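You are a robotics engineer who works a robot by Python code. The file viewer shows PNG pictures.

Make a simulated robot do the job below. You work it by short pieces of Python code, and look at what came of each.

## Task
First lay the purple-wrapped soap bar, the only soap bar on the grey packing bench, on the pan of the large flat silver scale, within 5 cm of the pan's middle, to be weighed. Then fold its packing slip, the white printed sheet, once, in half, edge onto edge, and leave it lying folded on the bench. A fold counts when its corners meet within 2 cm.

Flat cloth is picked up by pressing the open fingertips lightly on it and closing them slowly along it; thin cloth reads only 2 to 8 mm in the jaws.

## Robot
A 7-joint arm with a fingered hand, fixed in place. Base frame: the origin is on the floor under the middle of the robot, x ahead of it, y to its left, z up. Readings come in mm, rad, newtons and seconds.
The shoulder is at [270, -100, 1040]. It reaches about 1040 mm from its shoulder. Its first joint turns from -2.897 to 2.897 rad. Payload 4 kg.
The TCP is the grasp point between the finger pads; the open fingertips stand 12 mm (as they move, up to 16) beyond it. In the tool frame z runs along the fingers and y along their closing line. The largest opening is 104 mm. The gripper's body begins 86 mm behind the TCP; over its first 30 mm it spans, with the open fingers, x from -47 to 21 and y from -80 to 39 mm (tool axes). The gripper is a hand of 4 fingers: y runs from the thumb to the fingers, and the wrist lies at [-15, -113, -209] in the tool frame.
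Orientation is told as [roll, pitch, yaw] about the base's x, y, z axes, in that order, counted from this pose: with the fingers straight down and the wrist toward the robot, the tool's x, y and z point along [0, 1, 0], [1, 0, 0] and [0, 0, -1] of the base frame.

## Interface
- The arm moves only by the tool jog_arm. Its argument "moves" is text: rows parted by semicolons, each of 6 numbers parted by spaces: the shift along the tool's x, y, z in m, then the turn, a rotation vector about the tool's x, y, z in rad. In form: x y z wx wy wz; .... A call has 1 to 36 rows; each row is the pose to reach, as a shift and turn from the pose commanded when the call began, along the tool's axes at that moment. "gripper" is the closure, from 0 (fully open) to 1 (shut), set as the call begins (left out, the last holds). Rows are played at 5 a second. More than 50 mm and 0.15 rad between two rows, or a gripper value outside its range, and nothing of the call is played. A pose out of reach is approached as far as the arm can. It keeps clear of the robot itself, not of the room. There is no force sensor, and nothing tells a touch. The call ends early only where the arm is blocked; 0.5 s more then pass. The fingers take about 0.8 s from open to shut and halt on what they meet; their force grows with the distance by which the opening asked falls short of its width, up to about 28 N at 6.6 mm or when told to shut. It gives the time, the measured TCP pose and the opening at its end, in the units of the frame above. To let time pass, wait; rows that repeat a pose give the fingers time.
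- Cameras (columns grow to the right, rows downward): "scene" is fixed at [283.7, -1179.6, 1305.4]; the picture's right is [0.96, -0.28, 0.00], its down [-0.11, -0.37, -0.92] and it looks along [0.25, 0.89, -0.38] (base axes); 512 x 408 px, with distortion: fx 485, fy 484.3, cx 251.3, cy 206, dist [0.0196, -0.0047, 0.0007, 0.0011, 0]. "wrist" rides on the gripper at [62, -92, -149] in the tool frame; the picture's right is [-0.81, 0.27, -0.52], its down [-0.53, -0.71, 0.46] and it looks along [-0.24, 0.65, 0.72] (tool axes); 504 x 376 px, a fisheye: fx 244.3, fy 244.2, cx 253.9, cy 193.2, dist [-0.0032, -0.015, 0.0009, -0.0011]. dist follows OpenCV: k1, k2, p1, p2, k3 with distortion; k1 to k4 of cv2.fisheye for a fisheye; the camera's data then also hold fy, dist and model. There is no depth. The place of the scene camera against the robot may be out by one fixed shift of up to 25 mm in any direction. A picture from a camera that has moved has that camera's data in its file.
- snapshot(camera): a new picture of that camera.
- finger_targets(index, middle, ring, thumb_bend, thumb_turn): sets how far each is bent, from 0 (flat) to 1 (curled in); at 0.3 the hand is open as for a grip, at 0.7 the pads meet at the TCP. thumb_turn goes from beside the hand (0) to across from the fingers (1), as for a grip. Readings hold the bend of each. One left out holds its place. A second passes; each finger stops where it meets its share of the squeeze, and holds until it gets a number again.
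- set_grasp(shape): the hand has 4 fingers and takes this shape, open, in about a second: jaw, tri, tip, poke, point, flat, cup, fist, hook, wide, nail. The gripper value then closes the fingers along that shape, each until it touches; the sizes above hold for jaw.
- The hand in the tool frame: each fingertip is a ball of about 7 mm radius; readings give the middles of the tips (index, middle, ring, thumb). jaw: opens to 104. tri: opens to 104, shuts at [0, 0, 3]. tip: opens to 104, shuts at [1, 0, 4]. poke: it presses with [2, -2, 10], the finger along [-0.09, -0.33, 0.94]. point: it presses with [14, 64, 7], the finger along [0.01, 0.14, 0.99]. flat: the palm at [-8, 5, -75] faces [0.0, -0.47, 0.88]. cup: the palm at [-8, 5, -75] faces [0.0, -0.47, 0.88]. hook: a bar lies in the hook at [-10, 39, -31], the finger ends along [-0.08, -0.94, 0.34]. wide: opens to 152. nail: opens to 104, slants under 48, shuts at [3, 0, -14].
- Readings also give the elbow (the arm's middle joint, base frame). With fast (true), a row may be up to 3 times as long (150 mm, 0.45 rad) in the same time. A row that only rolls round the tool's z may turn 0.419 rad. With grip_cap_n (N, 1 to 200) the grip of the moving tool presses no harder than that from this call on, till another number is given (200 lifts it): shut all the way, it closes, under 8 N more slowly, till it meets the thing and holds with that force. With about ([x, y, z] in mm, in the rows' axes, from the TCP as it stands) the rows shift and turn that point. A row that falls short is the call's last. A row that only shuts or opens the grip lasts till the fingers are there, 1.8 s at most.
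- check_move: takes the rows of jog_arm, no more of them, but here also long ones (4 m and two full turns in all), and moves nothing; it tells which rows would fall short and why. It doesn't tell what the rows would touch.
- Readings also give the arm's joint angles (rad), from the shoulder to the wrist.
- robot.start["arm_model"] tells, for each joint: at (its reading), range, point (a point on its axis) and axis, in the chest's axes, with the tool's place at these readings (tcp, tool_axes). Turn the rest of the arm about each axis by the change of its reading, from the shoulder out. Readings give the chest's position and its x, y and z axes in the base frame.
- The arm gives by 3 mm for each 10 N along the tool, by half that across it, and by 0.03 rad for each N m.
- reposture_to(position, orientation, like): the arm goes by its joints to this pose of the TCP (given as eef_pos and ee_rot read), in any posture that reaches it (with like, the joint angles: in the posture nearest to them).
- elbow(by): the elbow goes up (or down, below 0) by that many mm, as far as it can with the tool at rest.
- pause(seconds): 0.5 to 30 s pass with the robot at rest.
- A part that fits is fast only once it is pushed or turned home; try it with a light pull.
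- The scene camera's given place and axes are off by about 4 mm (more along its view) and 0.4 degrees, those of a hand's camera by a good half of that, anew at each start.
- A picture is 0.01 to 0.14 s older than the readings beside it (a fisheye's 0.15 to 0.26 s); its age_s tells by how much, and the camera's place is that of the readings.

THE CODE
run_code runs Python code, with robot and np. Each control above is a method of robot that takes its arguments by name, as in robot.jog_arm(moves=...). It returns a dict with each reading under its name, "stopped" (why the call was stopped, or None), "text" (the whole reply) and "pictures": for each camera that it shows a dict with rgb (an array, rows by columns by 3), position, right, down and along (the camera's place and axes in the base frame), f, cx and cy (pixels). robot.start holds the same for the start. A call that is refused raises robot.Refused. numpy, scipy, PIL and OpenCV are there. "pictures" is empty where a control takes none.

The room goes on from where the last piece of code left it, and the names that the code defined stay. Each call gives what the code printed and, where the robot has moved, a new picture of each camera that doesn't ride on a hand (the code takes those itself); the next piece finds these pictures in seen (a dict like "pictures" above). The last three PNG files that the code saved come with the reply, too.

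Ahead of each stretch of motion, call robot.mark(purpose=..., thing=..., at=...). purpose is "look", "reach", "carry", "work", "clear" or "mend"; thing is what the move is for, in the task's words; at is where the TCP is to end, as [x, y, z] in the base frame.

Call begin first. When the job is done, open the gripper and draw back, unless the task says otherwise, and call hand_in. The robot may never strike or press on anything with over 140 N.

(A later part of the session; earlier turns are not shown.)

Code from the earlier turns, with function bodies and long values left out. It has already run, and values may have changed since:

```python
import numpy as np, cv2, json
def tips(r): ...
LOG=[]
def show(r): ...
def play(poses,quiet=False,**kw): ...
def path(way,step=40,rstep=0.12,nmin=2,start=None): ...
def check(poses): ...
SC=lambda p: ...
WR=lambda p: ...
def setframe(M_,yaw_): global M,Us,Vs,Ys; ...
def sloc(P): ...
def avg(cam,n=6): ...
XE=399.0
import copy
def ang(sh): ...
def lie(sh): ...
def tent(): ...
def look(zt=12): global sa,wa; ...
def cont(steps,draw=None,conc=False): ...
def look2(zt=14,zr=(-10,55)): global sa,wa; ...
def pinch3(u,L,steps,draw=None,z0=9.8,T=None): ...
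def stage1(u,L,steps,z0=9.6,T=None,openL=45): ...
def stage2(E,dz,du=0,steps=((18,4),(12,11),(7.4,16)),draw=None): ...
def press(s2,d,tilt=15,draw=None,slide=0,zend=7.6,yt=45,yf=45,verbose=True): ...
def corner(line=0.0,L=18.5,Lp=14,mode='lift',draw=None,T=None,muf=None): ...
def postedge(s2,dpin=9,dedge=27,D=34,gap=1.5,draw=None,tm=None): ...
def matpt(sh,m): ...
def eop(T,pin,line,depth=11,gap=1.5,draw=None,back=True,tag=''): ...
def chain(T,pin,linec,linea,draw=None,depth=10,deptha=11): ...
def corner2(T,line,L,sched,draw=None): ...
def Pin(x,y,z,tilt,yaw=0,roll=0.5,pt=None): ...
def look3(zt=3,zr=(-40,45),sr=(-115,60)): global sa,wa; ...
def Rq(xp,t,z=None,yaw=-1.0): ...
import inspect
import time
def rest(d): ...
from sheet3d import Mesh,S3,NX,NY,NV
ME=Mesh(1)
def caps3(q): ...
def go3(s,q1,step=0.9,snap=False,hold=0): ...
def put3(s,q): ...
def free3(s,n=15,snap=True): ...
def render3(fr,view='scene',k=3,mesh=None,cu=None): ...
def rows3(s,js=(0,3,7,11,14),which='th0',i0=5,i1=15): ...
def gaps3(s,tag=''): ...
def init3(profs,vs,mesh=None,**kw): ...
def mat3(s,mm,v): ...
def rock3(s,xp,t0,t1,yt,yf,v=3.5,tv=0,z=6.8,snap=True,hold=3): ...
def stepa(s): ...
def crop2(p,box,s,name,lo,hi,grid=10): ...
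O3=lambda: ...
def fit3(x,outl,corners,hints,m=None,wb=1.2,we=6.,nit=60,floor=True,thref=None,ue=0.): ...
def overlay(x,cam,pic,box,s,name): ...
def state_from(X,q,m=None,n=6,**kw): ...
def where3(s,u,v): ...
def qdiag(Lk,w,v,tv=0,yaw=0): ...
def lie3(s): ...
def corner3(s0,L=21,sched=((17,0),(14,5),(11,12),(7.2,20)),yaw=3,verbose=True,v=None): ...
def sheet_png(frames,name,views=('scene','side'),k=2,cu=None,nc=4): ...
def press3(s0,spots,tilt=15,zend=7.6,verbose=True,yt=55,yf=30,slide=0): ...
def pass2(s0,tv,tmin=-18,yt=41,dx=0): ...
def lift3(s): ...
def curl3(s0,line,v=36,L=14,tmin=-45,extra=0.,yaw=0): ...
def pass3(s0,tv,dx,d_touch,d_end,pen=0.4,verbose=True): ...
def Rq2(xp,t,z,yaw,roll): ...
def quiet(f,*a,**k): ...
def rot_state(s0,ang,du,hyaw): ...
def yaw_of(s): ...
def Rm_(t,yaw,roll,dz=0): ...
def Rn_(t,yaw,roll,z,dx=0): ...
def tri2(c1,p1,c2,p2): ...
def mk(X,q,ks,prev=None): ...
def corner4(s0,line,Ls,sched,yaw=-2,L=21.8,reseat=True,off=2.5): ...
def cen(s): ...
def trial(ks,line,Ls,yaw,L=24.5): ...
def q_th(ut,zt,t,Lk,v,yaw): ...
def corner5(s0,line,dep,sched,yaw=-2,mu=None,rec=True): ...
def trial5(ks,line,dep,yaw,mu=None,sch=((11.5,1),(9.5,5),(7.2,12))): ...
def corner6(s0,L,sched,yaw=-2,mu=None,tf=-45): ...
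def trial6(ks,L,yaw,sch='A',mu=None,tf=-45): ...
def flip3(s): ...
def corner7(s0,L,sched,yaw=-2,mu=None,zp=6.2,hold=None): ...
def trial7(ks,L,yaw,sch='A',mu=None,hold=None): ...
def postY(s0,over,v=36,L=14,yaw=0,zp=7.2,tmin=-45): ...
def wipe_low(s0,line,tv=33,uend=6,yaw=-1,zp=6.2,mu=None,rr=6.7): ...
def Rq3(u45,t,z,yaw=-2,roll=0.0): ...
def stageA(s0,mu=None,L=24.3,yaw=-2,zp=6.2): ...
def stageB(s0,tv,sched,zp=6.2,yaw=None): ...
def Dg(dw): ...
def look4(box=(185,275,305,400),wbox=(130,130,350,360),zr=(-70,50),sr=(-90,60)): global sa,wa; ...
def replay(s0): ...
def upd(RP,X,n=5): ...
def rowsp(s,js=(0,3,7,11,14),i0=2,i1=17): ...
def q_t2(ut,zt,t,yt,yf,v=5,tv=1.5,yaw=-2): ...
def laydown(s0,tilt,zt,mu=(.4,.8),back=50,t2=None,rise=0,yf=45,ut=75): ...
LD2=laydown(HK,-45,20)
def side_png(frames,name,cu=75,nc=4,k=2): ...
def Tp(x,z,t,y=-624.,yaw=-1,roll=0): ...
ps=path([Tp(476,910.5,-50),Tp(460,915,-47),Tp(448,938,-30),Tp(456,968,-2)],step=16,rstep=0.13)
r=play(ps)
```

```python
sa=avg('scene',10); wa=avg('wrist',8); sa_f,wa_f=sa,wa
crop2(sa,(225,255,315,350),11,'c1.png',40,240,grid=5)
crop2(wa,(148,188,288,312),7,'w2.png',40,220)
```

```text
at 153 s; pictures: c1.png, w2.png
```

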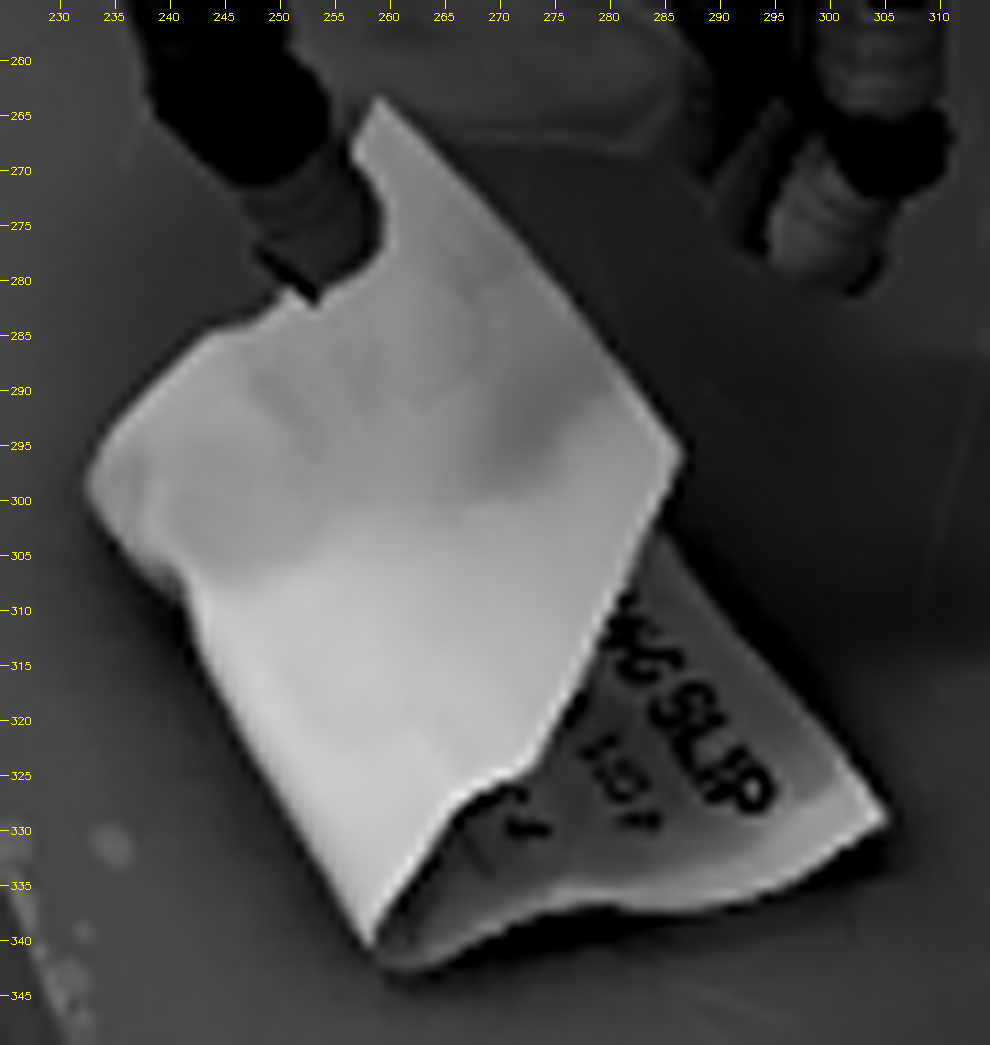

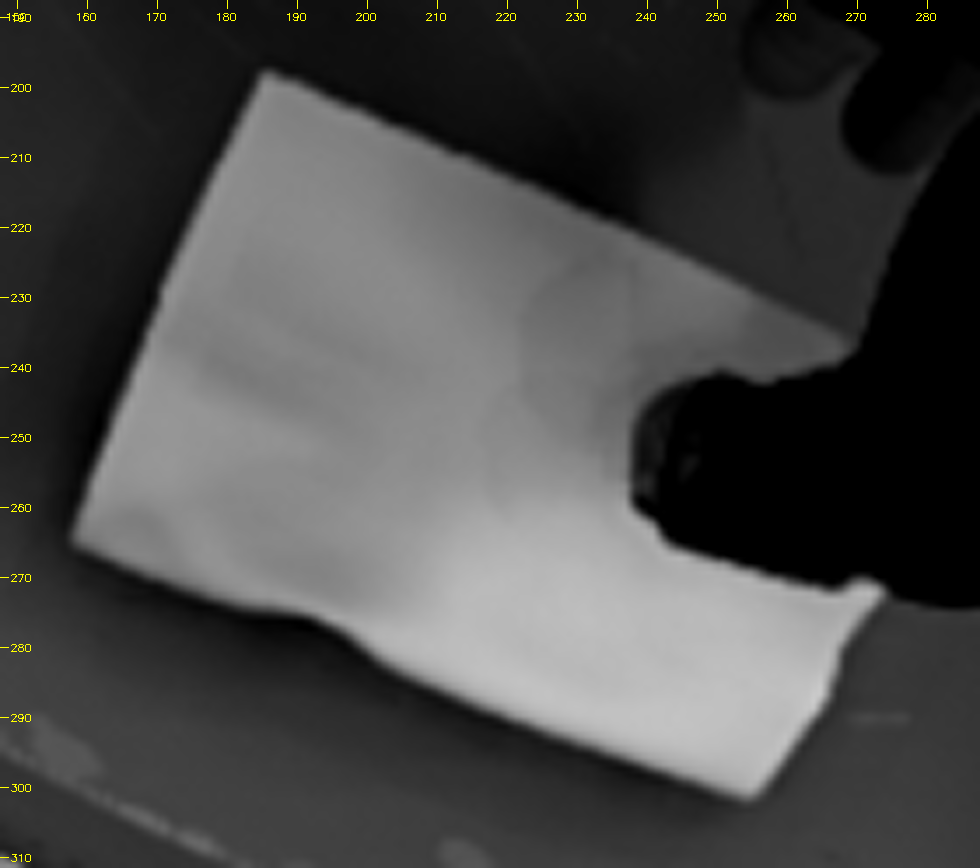

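```python
srcf=inspect.getsource(fit3).replace("def fit3(x,outl,corners,hints,","def fit4(x,outl,corners,hints,sil=(),").replace("th=m.ang(x); tr=","th=m.ang(x,thref); tr=").replace("        for cam,i,q,w in corners:","""        for cam,nrm,pts,w in sil:
            nn=np.array(nrm,float); nn/=np.linalg.norm(nn); tt=np.array([-nn[1],nn[0]]); p,J=pj(cam,x); Ed=m.E[(m.I[m.E].min(1)>=6)&(m.I[m.E].max(1)<=14)]
            for q in np.array(pts,float):
                a=(p[Ed[:,0]]-q)@tt; b=(p[Ed[:,1]]-q)@tt; k=np.where(a*b<0)[0]
                if not len(k): continue
                t=a[k]/(a[k]-b[k]); o=((p[Ed[k,0]]*(1-t[:,None])+p[Ed[k,1]]*t[:,None])-q)@nn; j=o.argmax(); i0,i1=Ed[k[j]]; errs.append(o[j])
                add(np.r_[3*i0+np.arange(3),3*i1+np.arange(3)],np.r_[(1-t[j])*nn@J[i0],t[j]*nn@J[i1]]*w,o[j]*w)
        for cam,i,q,w in corners:""")
exec(srcf)
cS,cW=SC(sa),WR(wa)
outl=[(cS,'+y',[(256.3,268),(250,281.3),(247,283.5),(243,284.7),(238.5,289),(234.5,293.5),(232,298.5)],1),
(cS,'near',[(285,303),(292,312),(299,320.5)],.8),
(cS,'-y',[(284,303),(280,311.5),(276,319),(273,324),(269,326),(265.5,329),(261.5,335),(258.3,341),(261,343.3),(265,342.3),(270,339.5),(277,337.2),(285,338),(293,336.8),(299,333.7)],1),
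(cS,'far',[(265,269),(273,278),(280,287)],1),
(cW,'+y',[(178,211),(171,227),(165,245),(160,259)],.6),
(cW,'-y',[(273.5,273),(268,281),(266,288),(261,295),(256,301.5)],.6),(cW,'far',[(205,206),(230,217),(255,229),(269,236.5)],.6)]
corn=[(cS,0,(305.7,329.2),1),(cS,20,(286.8,295.7),1),(cS,14*NX+20,(259,262.8),1),(cW,14*NX+20,(185.3,197),.6)]
sil=[(cW,(-.35,1),[(160,266.5),(170,271),(181,274.5),(191,275.7),(197,278.7),(203,283),(215,288.7),(230,294),(245,299),(253,301.7)],.6),(cS,(-1,.55),[(233.5,301.5),(237,306.3),(241,310),(242.7,315),(247,323),(252,331),(256,337.5)],.8)]
x=LD2.x.copy(); x[:,0]-=22
XL=fit4(x,outl,corn,[],sil,we=2.5,wb=1.4,nit=70,thref=LD2.th); print(XL[:,2].min())
overlay(XL,cS,sa,(225,255,315,350),9,'c1.png'); overlay(XL,cW,wa,(148,188,288,312),6,'w2.png')
s=S3(ME,XL); s.th=ME.ang(XL,LD2.th); s.snap(); rows3(s,i0=3,i1=16); gaps3(s)
side_png(s.frames,'m1.png',k=4); print(s.grid()[[0,7,14]][:,[0,9,10,11,20]].round(0).tolist())
```

```text
rms px 0.50 strain rms 0.002 max 0.010
0.37794352752445165
   m      22   30   37   44   52   59   67   74   81   89   96  104  111  118
 v -52   -11   -9   -3   19   13   -7  -62  -60  -24    4  -31   33    9    5  sum(52..96) -166
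 v -30    -7   -4   -1    2    2   -7  -46  -44  -48   -5   -4   11   15    5  sum(52..96) -153
 v  +0     0   -3   -2    1   -2  -10  -39  -30  -74    6   -2    3   19    3  sum(52..96) -152
 v +30     3    1    0    0   -4  -12  -31  -27  -88    7    3    0    7   13  sum(52..96) -152
 v +52     2    1    4    5   -5  -18  -17  -38  -94   23   -3  -15   12   20  sum(52..96) -151
 gap -y 64.3 +y 63.2 [[28.0, -1.0, -58.0], [28.0, -2.0, -57.0]] h 65
[[[106.0, -44.0, 7.0], [42.0, -49.0, 1.0], [37.0, -49.0, 6.0], [40.0, -49.0, 13.0], [78.0, -43.0, 65.0]], [[104.0, 8.0, 3.0], [38.0, 4.0, 2.0], [33.0, 3.0, 7.0], [32.0, 3.0, 15.0], [78.0, 10.0, 60.0]], [[100.0, 60.0, 0.0], [34.0, 56.0, 3.0], [28.0, 55.0, 7.0], [26.0, 55.0, 14.0], [72.0, 62.0, 57.0]]]
at 153 s; pictures: c1.png, w2.png
```

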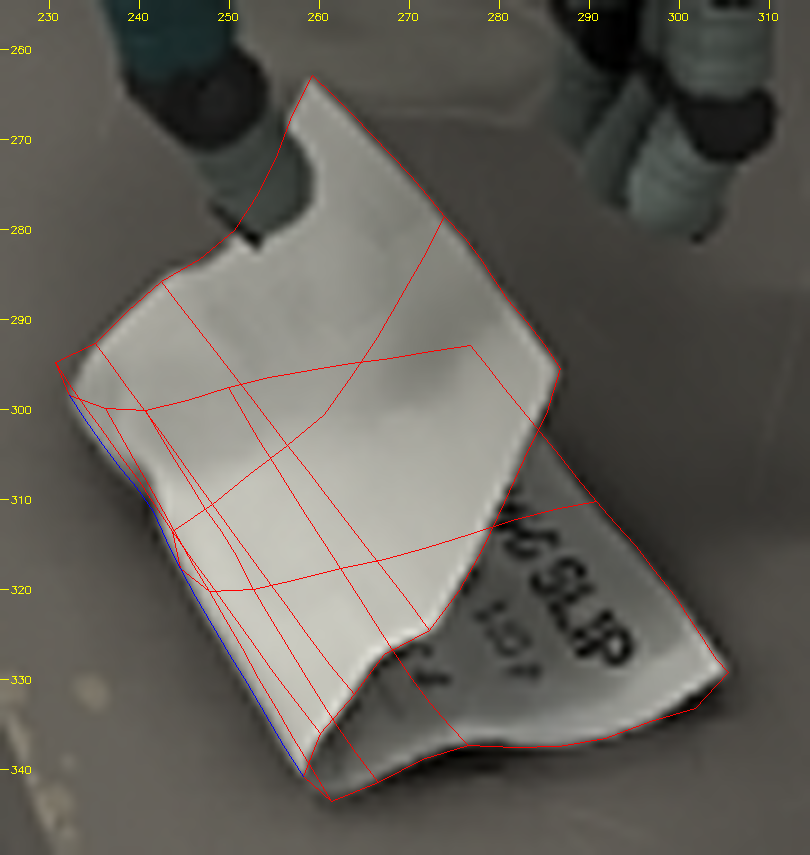

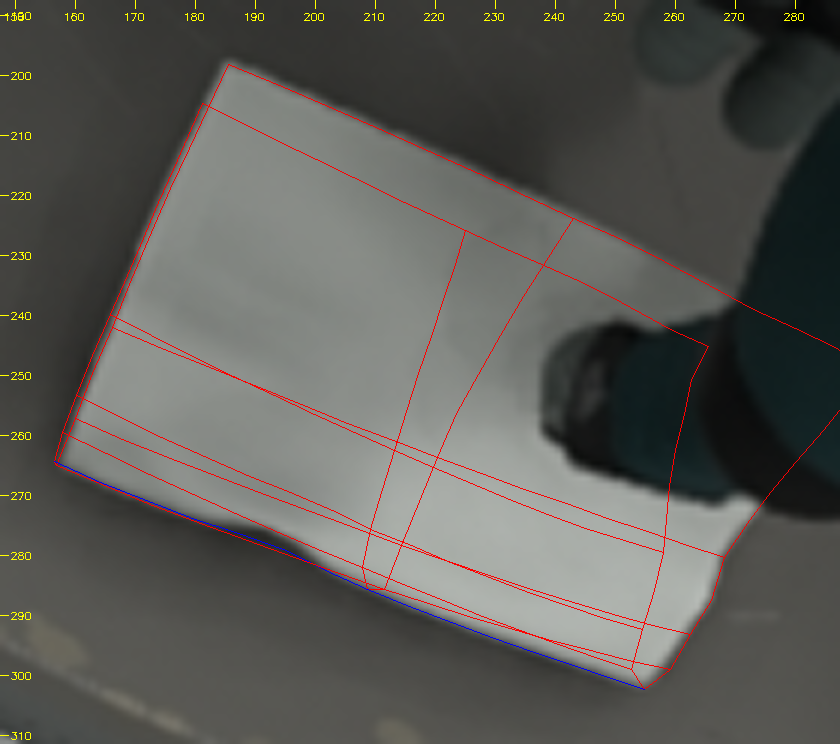

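```python
def state_from2(X,ref,n=6,mu=(.45,.8),ks=1.):
    s=copy.deepcopy(ref); s.frames=[]; s.ks=ks; tf=ME.ang(X,ref.th); s.x=X.copy(); s.th=tf.copy(); s.th0=np.clip(ref.th0+tf-ref.th,tf-s.y,tf+s.y); s.v*=0; s.caps=np.zeros((0,7)); s.mut,s.muf=mu; s.ue=0
    for k in range(n):
        s.settle(8,plastic=False); s.th0=np.clip(s.th0+0.5*(tf-s.th),tf-s.y,tf+s.y)
    s.settle(15); print('dev',np.abs(s.x-X).max(0).round(1)); gaps3(s,'state'); return s
def cen2(s):
    G=s.grid(); return [round(7.4*(7+(lambda w:(w*np.arange(8)).sum()/w.sum())(np.exp(-(G[j,7:15,0]-G[j,7:15,0].min())/1.5)))) for j in (0,7,14)]
def press4(s0,spots,tilt=-10,zend=7.0,yaw=4,verbose=True):
    s=copy.deepcopy(s0); s.frames=[]; out=''
    for sp in spots:
        d,v,dx,slide=(list(sp)+[0,0])[:4]
        G=s.grid(); j=int(np.clip(round((v-8+52.5)/7.5),0,14)); um=G[j,7:14,0].min(); vv=mat3(s,74,np.clip(v,-52,52))[1]
        Q=lambda u,z:[u,vv,z,tilt,55,30,0,yaw]
        put3(s,Q(um+d-dx,48)); go3(s,Q(um+d-dx,28),step=1.2); go3(s,Q(um+d,zend),step=0.6,hold=3,snap=True)
        if slide: go3(s,Q(um+d+slide,zend),step=0.6)
        go3(s,Q(um+d+slide,40),step=1.3); free3(s,14); _,o=quiet(gaps3,s,''); out+='\n   %s %s %s'%(sp,o.strip(),cen2(s))
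    if verbose: print(out,flush=True)
    return s
NL=state_from2(XL,LD2)
t0=time.time(); PP={}
for nm_,spots in (('a',[(8,36),(8,-22)]),('b',[(8,-22),(8,36)]),('c',[(14,8),(6,40),(6,-26)]),('d',[(4,36),(4,-22)])):
    PP[nm_]=press4(NL,spots)
print(time.time()-t0); side_png(PP['a'].frames+PP['c'].frames[2:]+PP['d'].frames,'m1.png',cu=70)
```

```text
dev [1.6 0.6 1.5]
state gap -y 64.0 +y 62.2 [[27.0, -2.0, -58.0], [27.0, -2.0, -56.0]] h 65

   (8, 36) gap -y 25.6 +y 16.6 [[-1.0, -9.0, -24.0], [9.0, -6.0, -13.0]] h 31 [73, 74, 75]
   (8, -22) gap -y 18.4 +y 17.4 [[1.0, -6.0, -18.0], [9.0, -4.0, -15.0]] h 23 [74, 74, 75]

   (8, -22) gap -y 18.5 +y 29.4 [[5.0, 0.0, -18.0], [7.0, 0.0, -28.0]] h 29 [74, 75, 78]
   (8, 36) gap -y 13.9 +y 13.0 [[3.0, -1.0, -14.0], [5.0, -1.0, -12.0]] h 20 [74, 74, 74]

   (14, 8) gap -y 9.9 +y 14.9 [[-1.0, -3.0, -9.0], [6.0, -3.0, -13.0]] h 18 [74, 74, 76]
   (6, 40) gap -y 11.6 +y 11.9 [[-0.0, -3.0, -11.0], [5.0, -2.0, -10.0]] h 18 [74, 74, 74]
   (6, -26) gap -y 19.2 +y 14.8 [[2.0, -4.0, -19.0], [6.0, -3.0, -13.0]] h 25 [74, 74, 74]

   (4, 36) gap -y 31.2 +y 21.6 [[-0.0, -12.0, -29.0], [13.0, -8.0, -15.0]] h 36 [72, 75, 79]
   (4, -22) gap -y 19.3 +y 18.3 [[1.0, -7.0, -18.0], [11.0, -5.0, -14.0]] h 24 [74, 74, 77]
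28.023324489593506
at 153 s; pictures: m1.png
```

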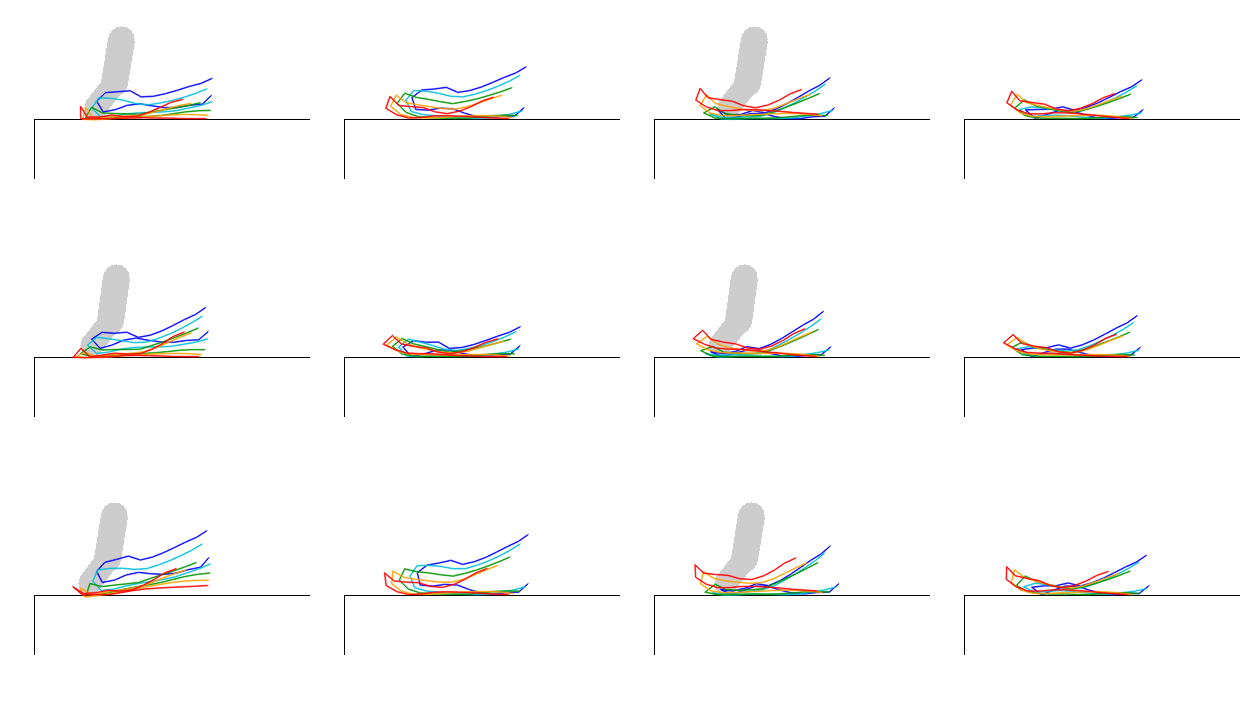

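```python
t0=time.time()
for sp in ((11,10),(14,16),(18,10),(14,10,5),(22,10)):
    PP[sp]=press4(NL,[sp],tilt=-5)
NL2=copy.deepcopy(NL); NL2.y=NL2.y*1.2
for sp in ((10,10),(14,10),(18,10)): press4(NL2,[sp],tilt=-5)
print(time.time()-t0)
```

```text
(11, 10) gap -y 9.3 +y 11.7 [[-1.0, -4.0, -9.0], [6.0, -3.0, -10.0]] h 17 [74, 74, 75]

   (14, 16) gap -y 8.4 +y 10.8 [[-2.0, -4.0, -7.0], [6.0, -4.0, -8.0]] h 17 [74, 74, 75]

   (18, 10) gap -y 26.1 +y 27.6 [[2.0, -3.0, -26.0], [8.0, -3.0, -26.0]] h 32 [74, 74, 77]

   (14, 10, 5) gap -y 9.4 +y 11.0 [[-2.0, -4.0, -9.0], [5.0, -3.0, -9.0]] h 16 [74, 74, 74]

   (22, 10) gap -y 36.9 +y 39.9 [[7.0, -2.0, -36.0], [12.0, -2.0, -38.0]] h 43 [74, 76, 78]

   (10, 10) gap -y 9.1 +y 12.5 [[-2.0, -4.0, -8.0], [6.0, -4.0, -10.0]] h 18 [74, 74, 75]

   (14, 10) gap -y 14.1 +y 18.0 [[-1.0, -4.0, -14.0], [6.0, -3.0, -17.0]] h 20 [74, 74, 76]

   (18, 10) gap -y 37.3 +y 38.1 [[7.0, -3.0, -37.0], [11.0, -3.0, -36.0]] h 43 [74, 75, 78]
29.678215980529785
at 153 s; pictures: none, as the robot has not moved
```

```python
FP4=np.array([-2.5,44.,4.3])
def Fp(u,v,z,t=-5,yaw=4,roll=1.5): return Pin(XE+u,M[1]+v,890+z,t,yaw,roll,pt=FP4)
ps=path([Fp(92,7,88,-3,1),Fp(56,13,86),Fp(40,15.5,58),Fp(39.5,15.5,42)],step=20)
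robot.mark(purpose="reach", thing="packing slip", at=list(map(float,ps[-1][0])))
r=play(ps,gripper=0.3); print(r['fingertips']); print([sloc(t) for t in tips(r)])
look4(box=(215,245,335,355),wbox=(110,110,360,340))
```

```text
{'t': 155.2, 'eef_pos': [394.6, -615.2, 931.7], 'ee_rot': [0.029, -0.086, 0.068], 'width': 72.1, 'bend': [0.42, 0.42, 0.42, 0.43, 0.99], 'stopped': None}
 tips [[437.4, -606.3, 932.1], [439.0, -622.7, 931.4], [440.3, -639.3, 934.4], [351.1, -617.9, 925.0]] 
 q [1.754, 0.562, 0.227, 1.841, 0.761, 0.979, -2.131] cmd [ 395.8 -615.9  929.8]
[[5.9, 43.2, 3.5], [-10.6, 43.6, 3.8], [-27.2, 44.0, 0.3], [0.2, -44.0, 2.9]]
[array([-38.4,  23.9,  42.1]), array([-40. ,   7.5,  41.4]), array([-41.3,  -9.2,  44.4]), array([47.9, 12.3, 35. ])]
at 155 s; pictures: scene, c2.png, w2.png
```

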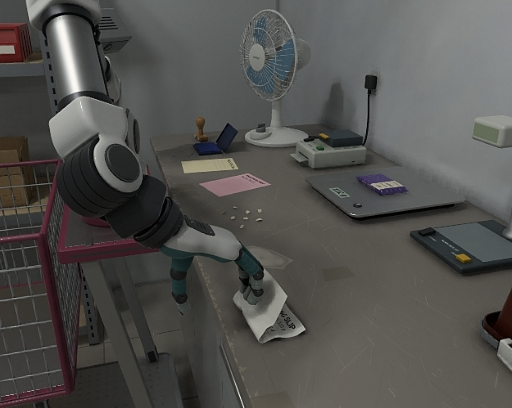

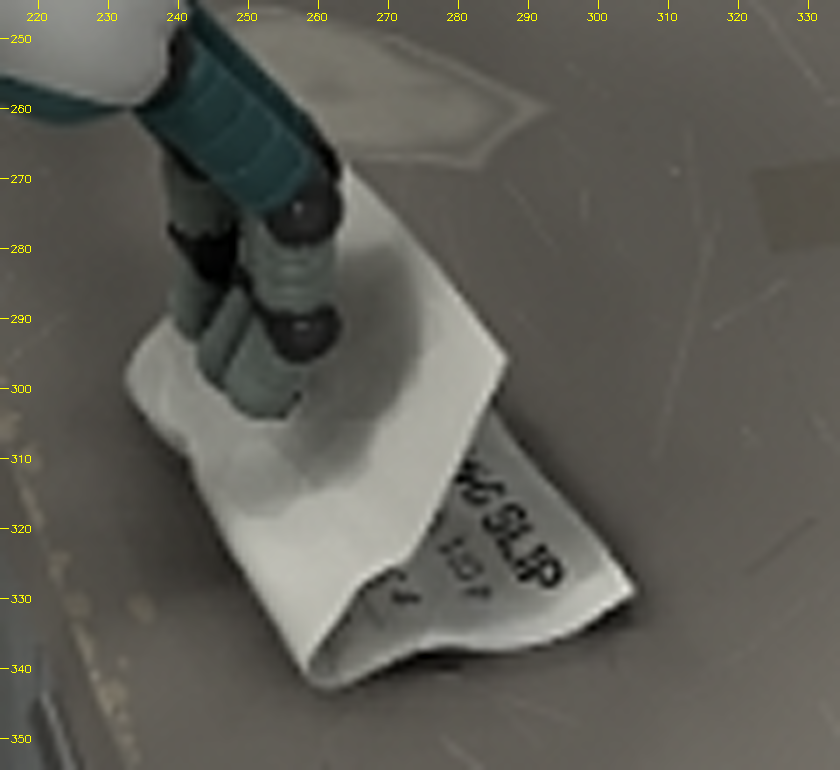

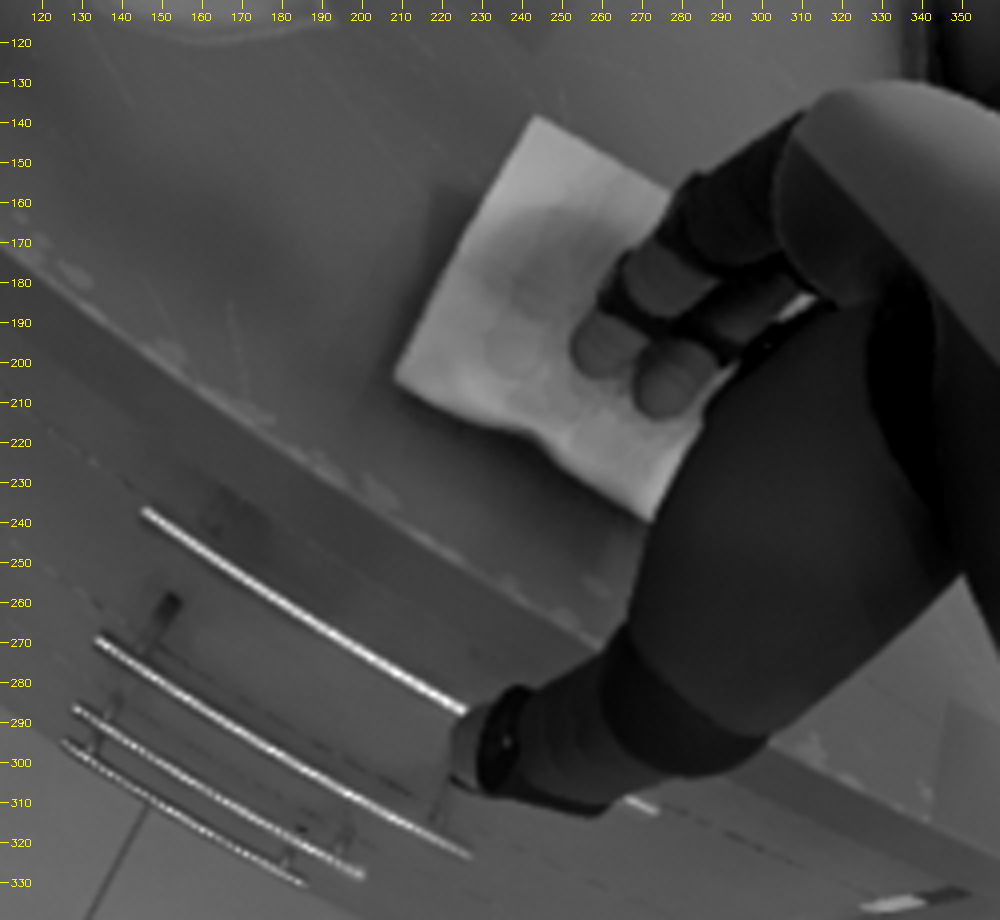

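```python
print('notch',tri2(SC(sa),(241,308.5),WR(wa),(241,218)),tri2(WR(wa_f),(192,275.7),WR(wa),(241,218)))
print('fold +y end',tri2(SC(sa),(232,298.5),WR(wa),(207.5,203.5)))
ps=[Fp(40,15.5,37),Fp(41,15.5,30),Fp(42,15.5,24),Fp(43,15.5,19),Fp(43.3,15.5,17)]
robot.mark(purpose="work", thing="packing slip", at=list(map(float,Fp(44,15.5,4.6)[0])))
r=play(ps,grip_cap_n=3); print(r['fingertips']); print([sloc(t) for t in tips(r)])
look4(box=(215,255,335,355),wbox=(150,110,340,280))
```

```text
notch (array([33.3, 22.1, 10.4]), np.float64(0.8)) (array([33.6, 22.2, 10.7]), np.float64(0.1))
fold +y end (array([28.1, 55.4,  7.1]), np.float64(0.6))
{'t': 156.4, 'eef_pos': [398.5, -614.7, 906.0], 'ee_rot': [0.028, -0.086, 0.069], 'width': 72.2, 'bend': [0.42, 0.42, 0.42, 0.43, 0.99], 'stopped': None}
 tips [[441.3, -605.7, 906.4], [442.9, -622.1, 905.7], [444.2, -638.8, 908.7], [355.0, -617.4, 899.3]] 
 q [1.751, 0.604, 0.232, 1.85, 0.775, 0.935, -2.166] cmd [ 399.6 -615.9  904.8]
[[5.9, 43.2, 3.5], [-10.6, 43.6, 3.8], [-27.2, 44.0, 0.3], [0.2, -44.0, 2.9]]
[array([-42.3,  24.4,  16.4]), array([-43.9,   8. ,  15.7]), array([-45.2,  -8.6,  18.7]), array([44. , 12.7,  9.3])]
at 156 s; pictures: scene, c2.png, w2.png
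```

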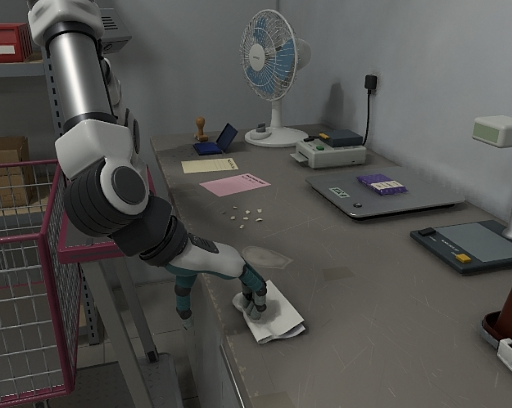

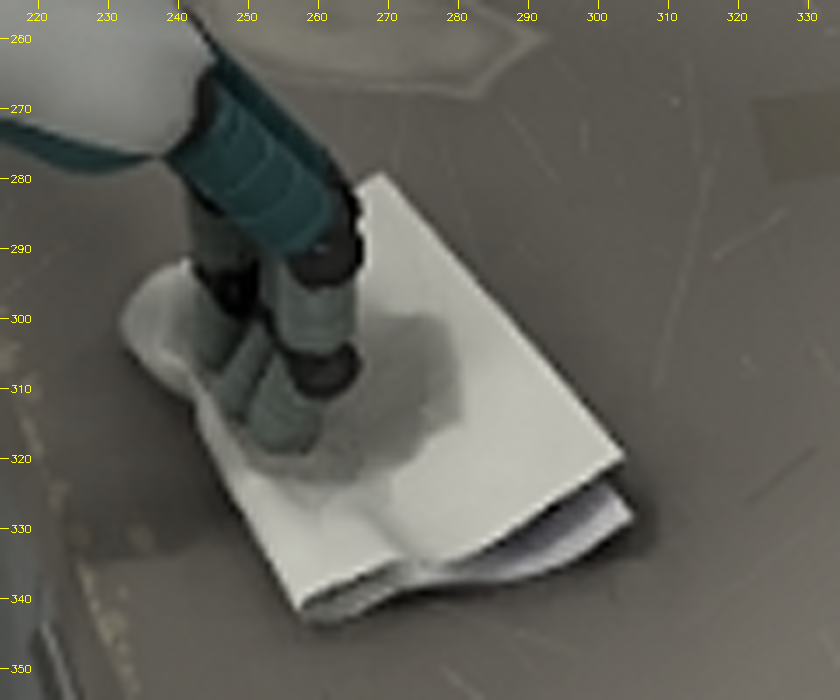

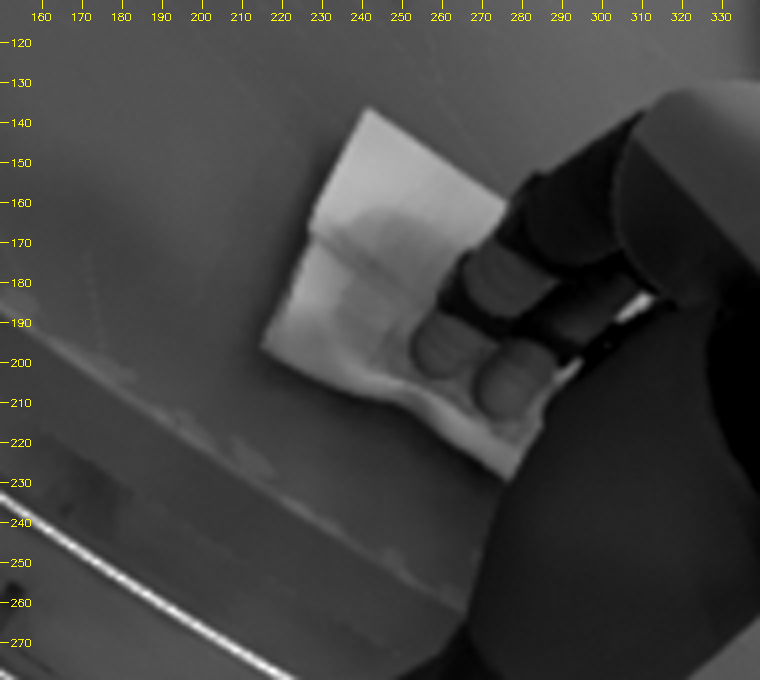

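```python
ps=[Fp(43.3,15.5,14.5),Fp(43.2,15.5,11),Fp(43,15.5,8),Fp(43,15.5,6.2),Fp(43,15.5,5.6),Fp(43,15.5,5.6)]
r=play(ps); print(r['fingertips']); print([sloc(t) for t in tips(r)])
look4(box=(215,255,335,355),wbox=(150,110,340,280))
```

```text
{'t': 158.1, 'eef_pos': [398.4, -615.1, 897.3], 'ee_rot': [0.023, -0.092, 0.068], 'width': 72.0, 'bend': [0.42, 0.42, 0.42, 0.43, 0.99], 'stopped': None}
 tips [[441.6, -606.7, 897.1], [442.9, -623.0, 898.3], [444.0, -639.2, 900.4], [354.9, -617.8, 890.4]] 
 q [1.756, 0.623, 0.237, 1.855, 0.785, 0.92, -2.187] cmd [ 399.3 -615.9  893.4]
[[5.3, 43.5, 4.3], [-11.0, 43.8, 2.8], [-27.2, 44.0, 0.3], [0.2, -44.0, 2.9]]
[array([-42.6,  23.4,   7.1]), array([-43.9,   7.1,   8.3]), array([-45. ,  -9.1,  10.4]), array([44.1, 12.4,  0.4])]
at 158 s; pictures: scene, c2.png, w2.png
```

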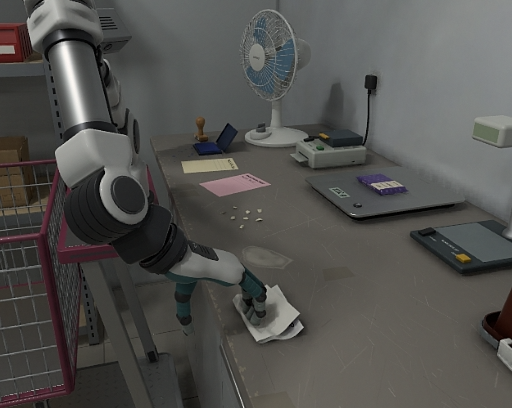

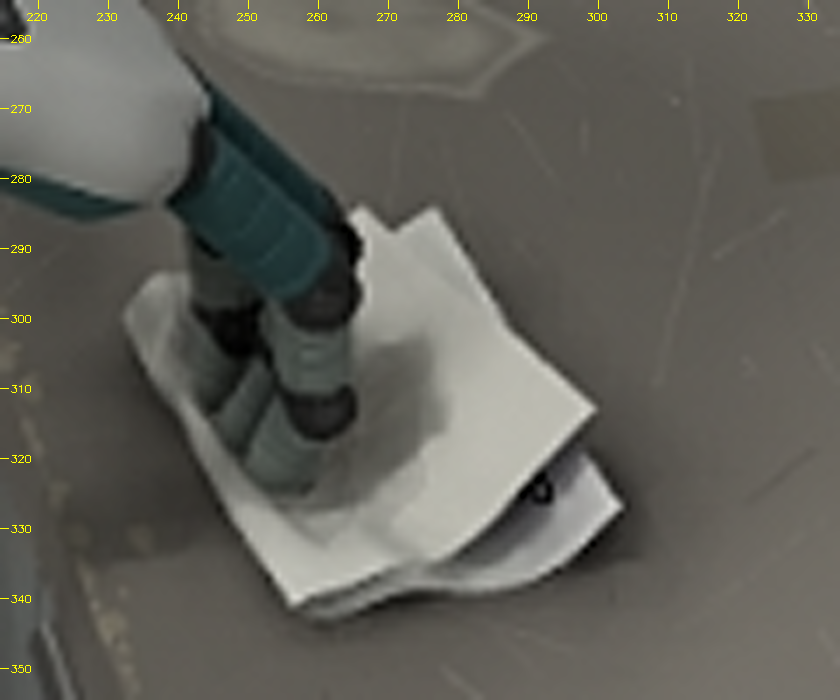

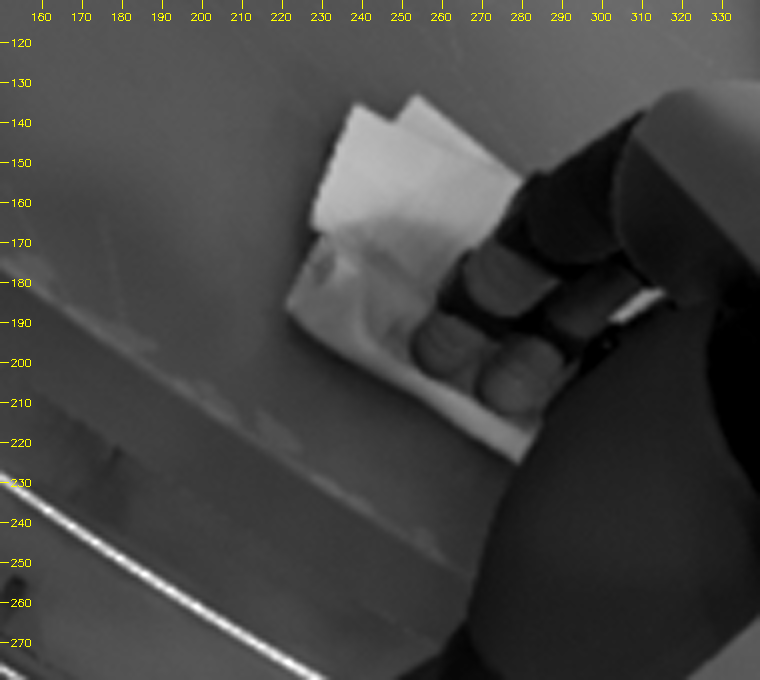

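```python
sa_g,wa_g=sa,wa
ps=[Fp(43,15.5,7),Fp(43,15.5,11),Fp(42.5,15.5,18),Fp(41,15.5,28,-4),Fp(38,15,40,-1),Fp(34,14,52,3),Fp(31,13,60,6),Fp(30,13,63,7)]
robot.mark(purpose="clear", thing="packing slip", at=list(map(float,ps[-1][0])))
r=play(ps); print(r['fingertips']); print([sloc(t) for t in tips(r)])
sa=avg('scene',10); wa=avg('wrist',8); sa_h,wa_h=sa,wa
crop2(sa,(222,268,317,353),11,'c1.png',40,240,grid=5)
crop2(wa,(150,120,320,290),6,'w2.png',30,220)
```

```text
{'t': 160.0, 'eef_pos': [385.8, -616.8, 960.7], 'ee_rot': [0.022, 0.121, 0.071], 'width': 72.1, 'bend': [0.42, 0.42, 0.42, 0.43, 0.99], 'stopped': None}
 tips [[428.0, -608.1, 951.6], [429.2, -624.5, 951.8], [431.2, -640.8, 954.5], [341.9, -619.7, 963.1]] 
 q [1.623, 0.478, 0.136, 1.805, 0.576, 0.965, -1.92] cmd [ 387.4 -618.5  960. ]
[[5.6, 43.5, 4.0], [-10.8, 43.5, 3.4], [-27.2, 44.0, 0.3], [0.2, -44.0, 2.9]]
[array([-29. ,  22.1,  61.6]), array([-30.2,   5.7,  61.8]), array([-32.2, -10.7,  64.5]), array([57.1, 10.5, 73.1])]
at 160 s; pictures: scene, c1.png, w2.png
```

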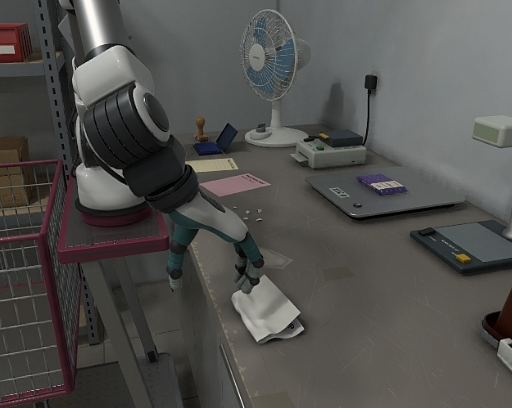

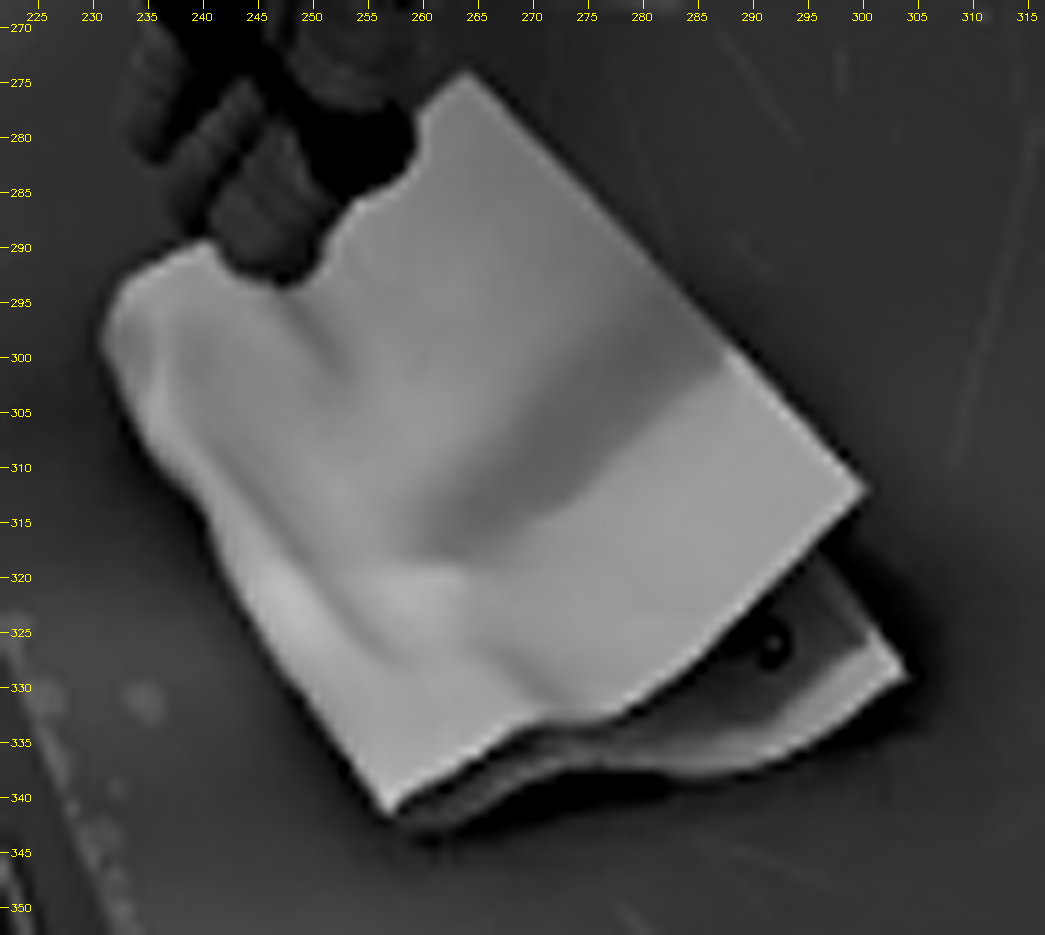

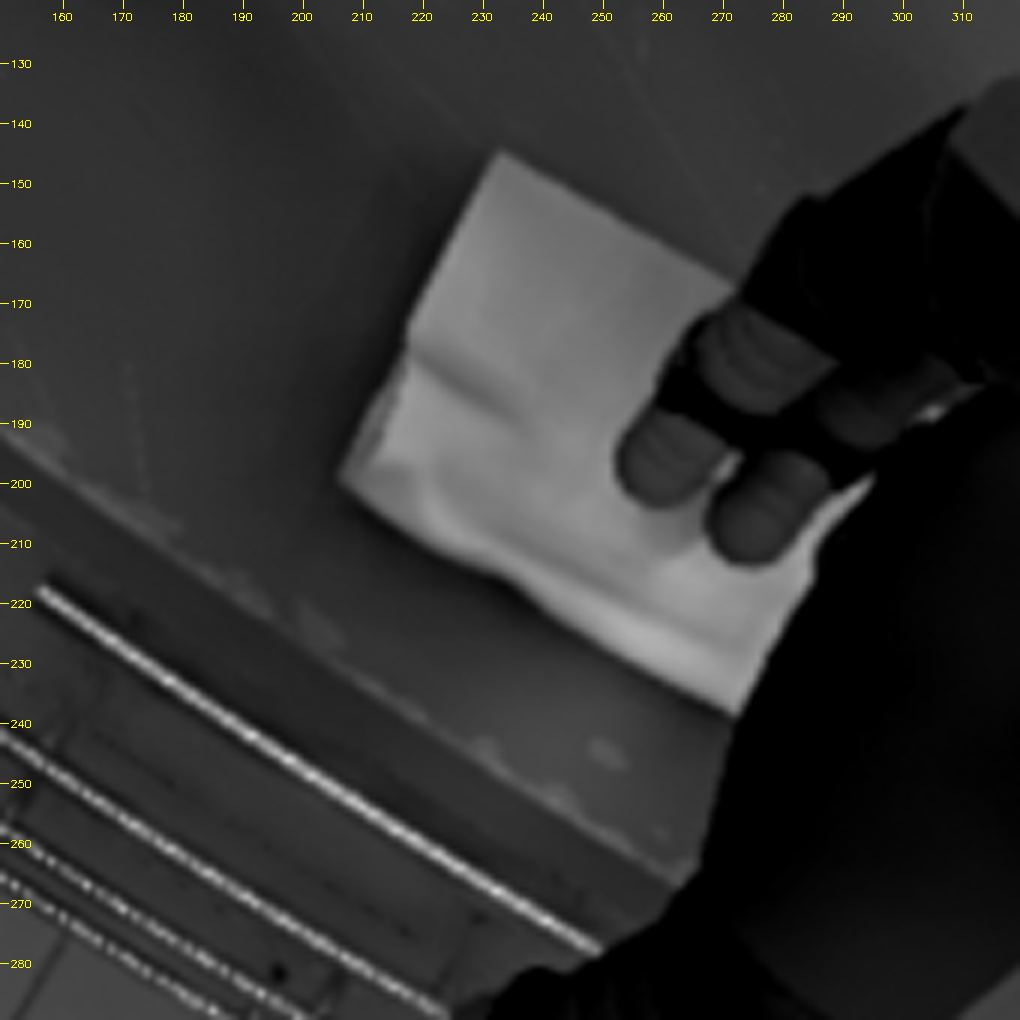

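```python
print('pressed top+y',tri2(SC(sa_g),(266,283.7),WR(wa_g),(238.3,134.8)),'bottom+y',tri2(SC(sa_g),(276.7,283.8),WR(wa_g),(253.7,132.8)))
print('rest top+y',tri2(SC(sa),(263.9,273.7),WR(wa),(232.8,144.2)))
cS,cW=SC(sa),WR(wa)
outl=[(cS,'+y',[(259.5,278),(241,289),(236,291),(232.5,293.5),(230.6,298.5)],1),
(cS,'near',[(296.5,318),(300,323)],.8),
(cS,'-y',[(295,317.5),(289,323.5),(283,329),(277,333),(270,333.5),(263,337.5),(257,342),(260,343.3),(264,342.3),(269,339.3),(276,337.4),(285,338.3),(292,336.8),(298,333.6)],1),
(cS,'far',[(272,282),(281,291.5),(291,302)],1),
(cW,'+y',[(225,158),(218,172),(217,180),(211,190),(206,198)],.6),
(cW,'far',[(250,154),(272,166.5)],.6)]
corn=[(cS,0,(304.5,329.3),1),(cS,20,(300.8,312),1),(cS,14*NX+20,(263.9,273.7),1),(cW,14*NX+20,(232.8,144.2),.6)]
sil=[(cW,(-.5,1),[(208,202),(216,208.3),(225,213.3),(234,217),(243,223.5),(256,230.5),(271,238.5)],.6),(cS,(-1,.55),[(232,303),(236,309.5),(240,314),(242,320),(247,328),(252,335)],.8)]
REF=PP[(11,10)]
XM=fit4(REF.x,outl,corn,[],sil,we=2.5,wb=1.4,nit=70,thref=REF.th); print(XM[:,2].min())
overlay(XM,cS,sa,(222,268,317,353),9,'c1.png'); overlay(XM,cW,wa,(150,120,320,290),5,'w2.png')
s=S3(ME,XM); s.th=ME.ang(XM,REF.th); s.snap(); rows3(s,i0=3,i1=18); gaps3(s)
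side_png(s.frames,'m1.png',k=4,nc=1); print(s.grid()[[0,7,14]][:,[0,9,10,11,20]].round(0).tolist())
```

```text
pressed top+y (array([84.9, 67.1, 15.6]), np.float64(0.2)) bottom+y (array([98.5, 56.2, 19.4]), np.float64(0.5))
rest top+y (array([81.1, 64.2, 36.5]), np.float64(1.7))
rms px 0.40 strain rms 0.002 max 0.007
0.4032863029202516
   m      22   30   37   44   52   59   67   74   81   89   96  104  111  118  126  133
 v -52   -11  -15   -5   18   19    1  -61  -99  -33    9  -32   33   14    9    3   -5  sum(52..96) -197
 v -30    -7   -6   -3    1    5   -1  -41  -90  -54    2   -1   13   16    6    5    3  sum(52..96) -178
 v  +0     0   -3   -3    1   -1   -9  -24  -81  -80   18   -4    3   20    4    3    2  sum(52..96) -180
 v +30     3    2    2    1   -2   -8  -23  -63  -95    8    1   -1    8   15    9    2  sum(52..96) -182
 v +52     2    1    5    9   -2  -16  -16  -53 -106   20  -11  -16   11   21   11    8  sum(52..96) -183
 gap -y 26.5 +y 33.3 [[5.0, -4.0, -26.0], [15.0, -4.0, -29.0]] h 37
[[[104.0, -44.0, 7.0], [41.0, -50.0, 1.0], [36.0, -51.0, 6.0], [41.0, -50.0, 10.0], [100.0, -40.0, 33.0]], [[101.0, 8.0, 7.0], [35.0, 2.0, 3.0], [29.0, 2.0, 7.0], [31.0, 2.0, 14.0], [91.0, 12.0, 34.0]], [[96.0, 60.0, 7.0], [30.0, 54.0, 7.0], [24.0, 54.0, 9.0], [21.0, 53.0, 16.0], [81.0, 64.0, 37.0]]]
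at 160 s; pictures: c1.png, w2.png, m1.png
```

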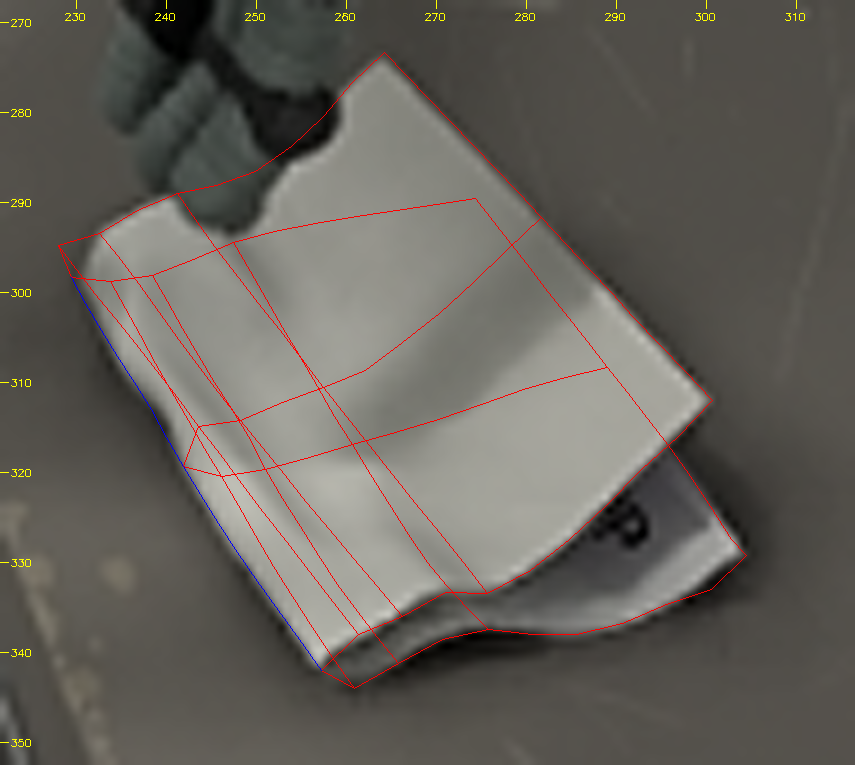

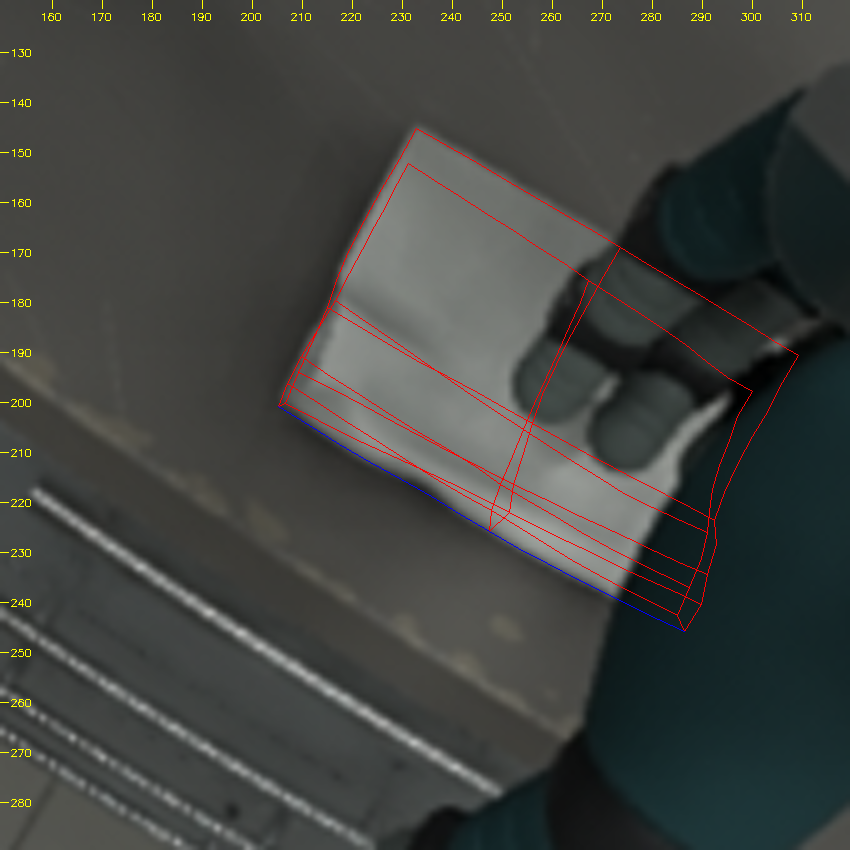

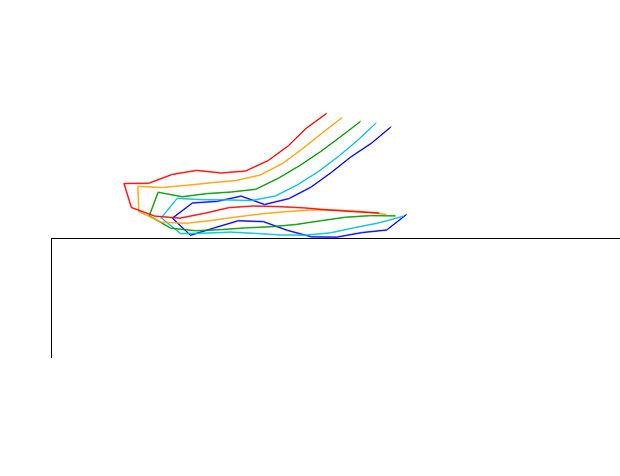

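```python
import inspect, time
import dis
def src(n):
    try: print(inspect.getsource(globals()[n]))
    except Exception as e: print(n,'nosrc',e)
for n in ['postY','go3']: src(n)
print(type(S3), [a for a in dir(S3) if not a.startswith('__')])
print([a for a in dir(ME) if not a.startswith('__')], type(ME))
print(type(XM), np.shape(XM))
```

```text
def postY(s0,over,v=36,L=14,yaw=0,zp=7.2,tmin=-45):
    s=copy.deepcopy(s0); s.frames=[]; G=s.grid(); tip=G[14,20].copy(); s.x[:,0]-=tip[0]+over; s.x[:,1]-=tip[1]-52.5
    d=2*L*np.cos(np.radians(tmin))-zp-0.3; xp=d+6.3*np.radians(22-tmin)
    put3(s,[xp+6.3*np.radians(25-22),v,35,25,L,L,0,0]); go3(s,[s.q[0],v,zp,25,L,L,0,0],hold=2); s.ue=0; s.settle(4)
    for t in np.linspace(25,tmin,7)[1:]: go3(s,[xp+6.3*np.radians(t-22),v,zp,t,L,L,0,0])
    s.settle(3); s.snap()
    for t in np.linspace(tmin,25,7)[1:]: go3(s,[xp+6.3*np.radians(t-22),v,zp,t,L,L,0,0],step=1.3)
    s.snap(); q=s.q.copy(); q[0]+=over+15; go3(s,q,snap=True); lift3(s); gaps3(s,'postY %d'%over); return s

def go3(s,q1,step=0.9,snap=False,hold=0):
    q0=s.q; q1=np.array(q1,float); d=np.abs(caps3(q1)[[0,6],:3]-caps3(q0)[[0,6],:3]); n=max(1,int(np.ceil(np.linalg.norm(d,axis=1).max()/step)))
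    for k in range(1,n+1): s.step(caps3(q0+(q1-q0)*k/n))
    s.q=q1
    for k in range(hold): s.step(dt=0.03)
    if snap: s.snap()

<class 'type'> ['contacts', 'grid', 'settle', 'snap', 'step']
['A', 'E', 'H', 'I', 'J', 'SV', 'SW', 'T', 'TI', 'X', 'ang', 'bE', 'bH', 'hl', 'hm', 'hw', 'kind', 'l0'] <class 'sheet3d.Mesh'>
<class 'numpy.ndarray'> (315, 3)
at 160 s; pictures: none, as the robot has not moved
```

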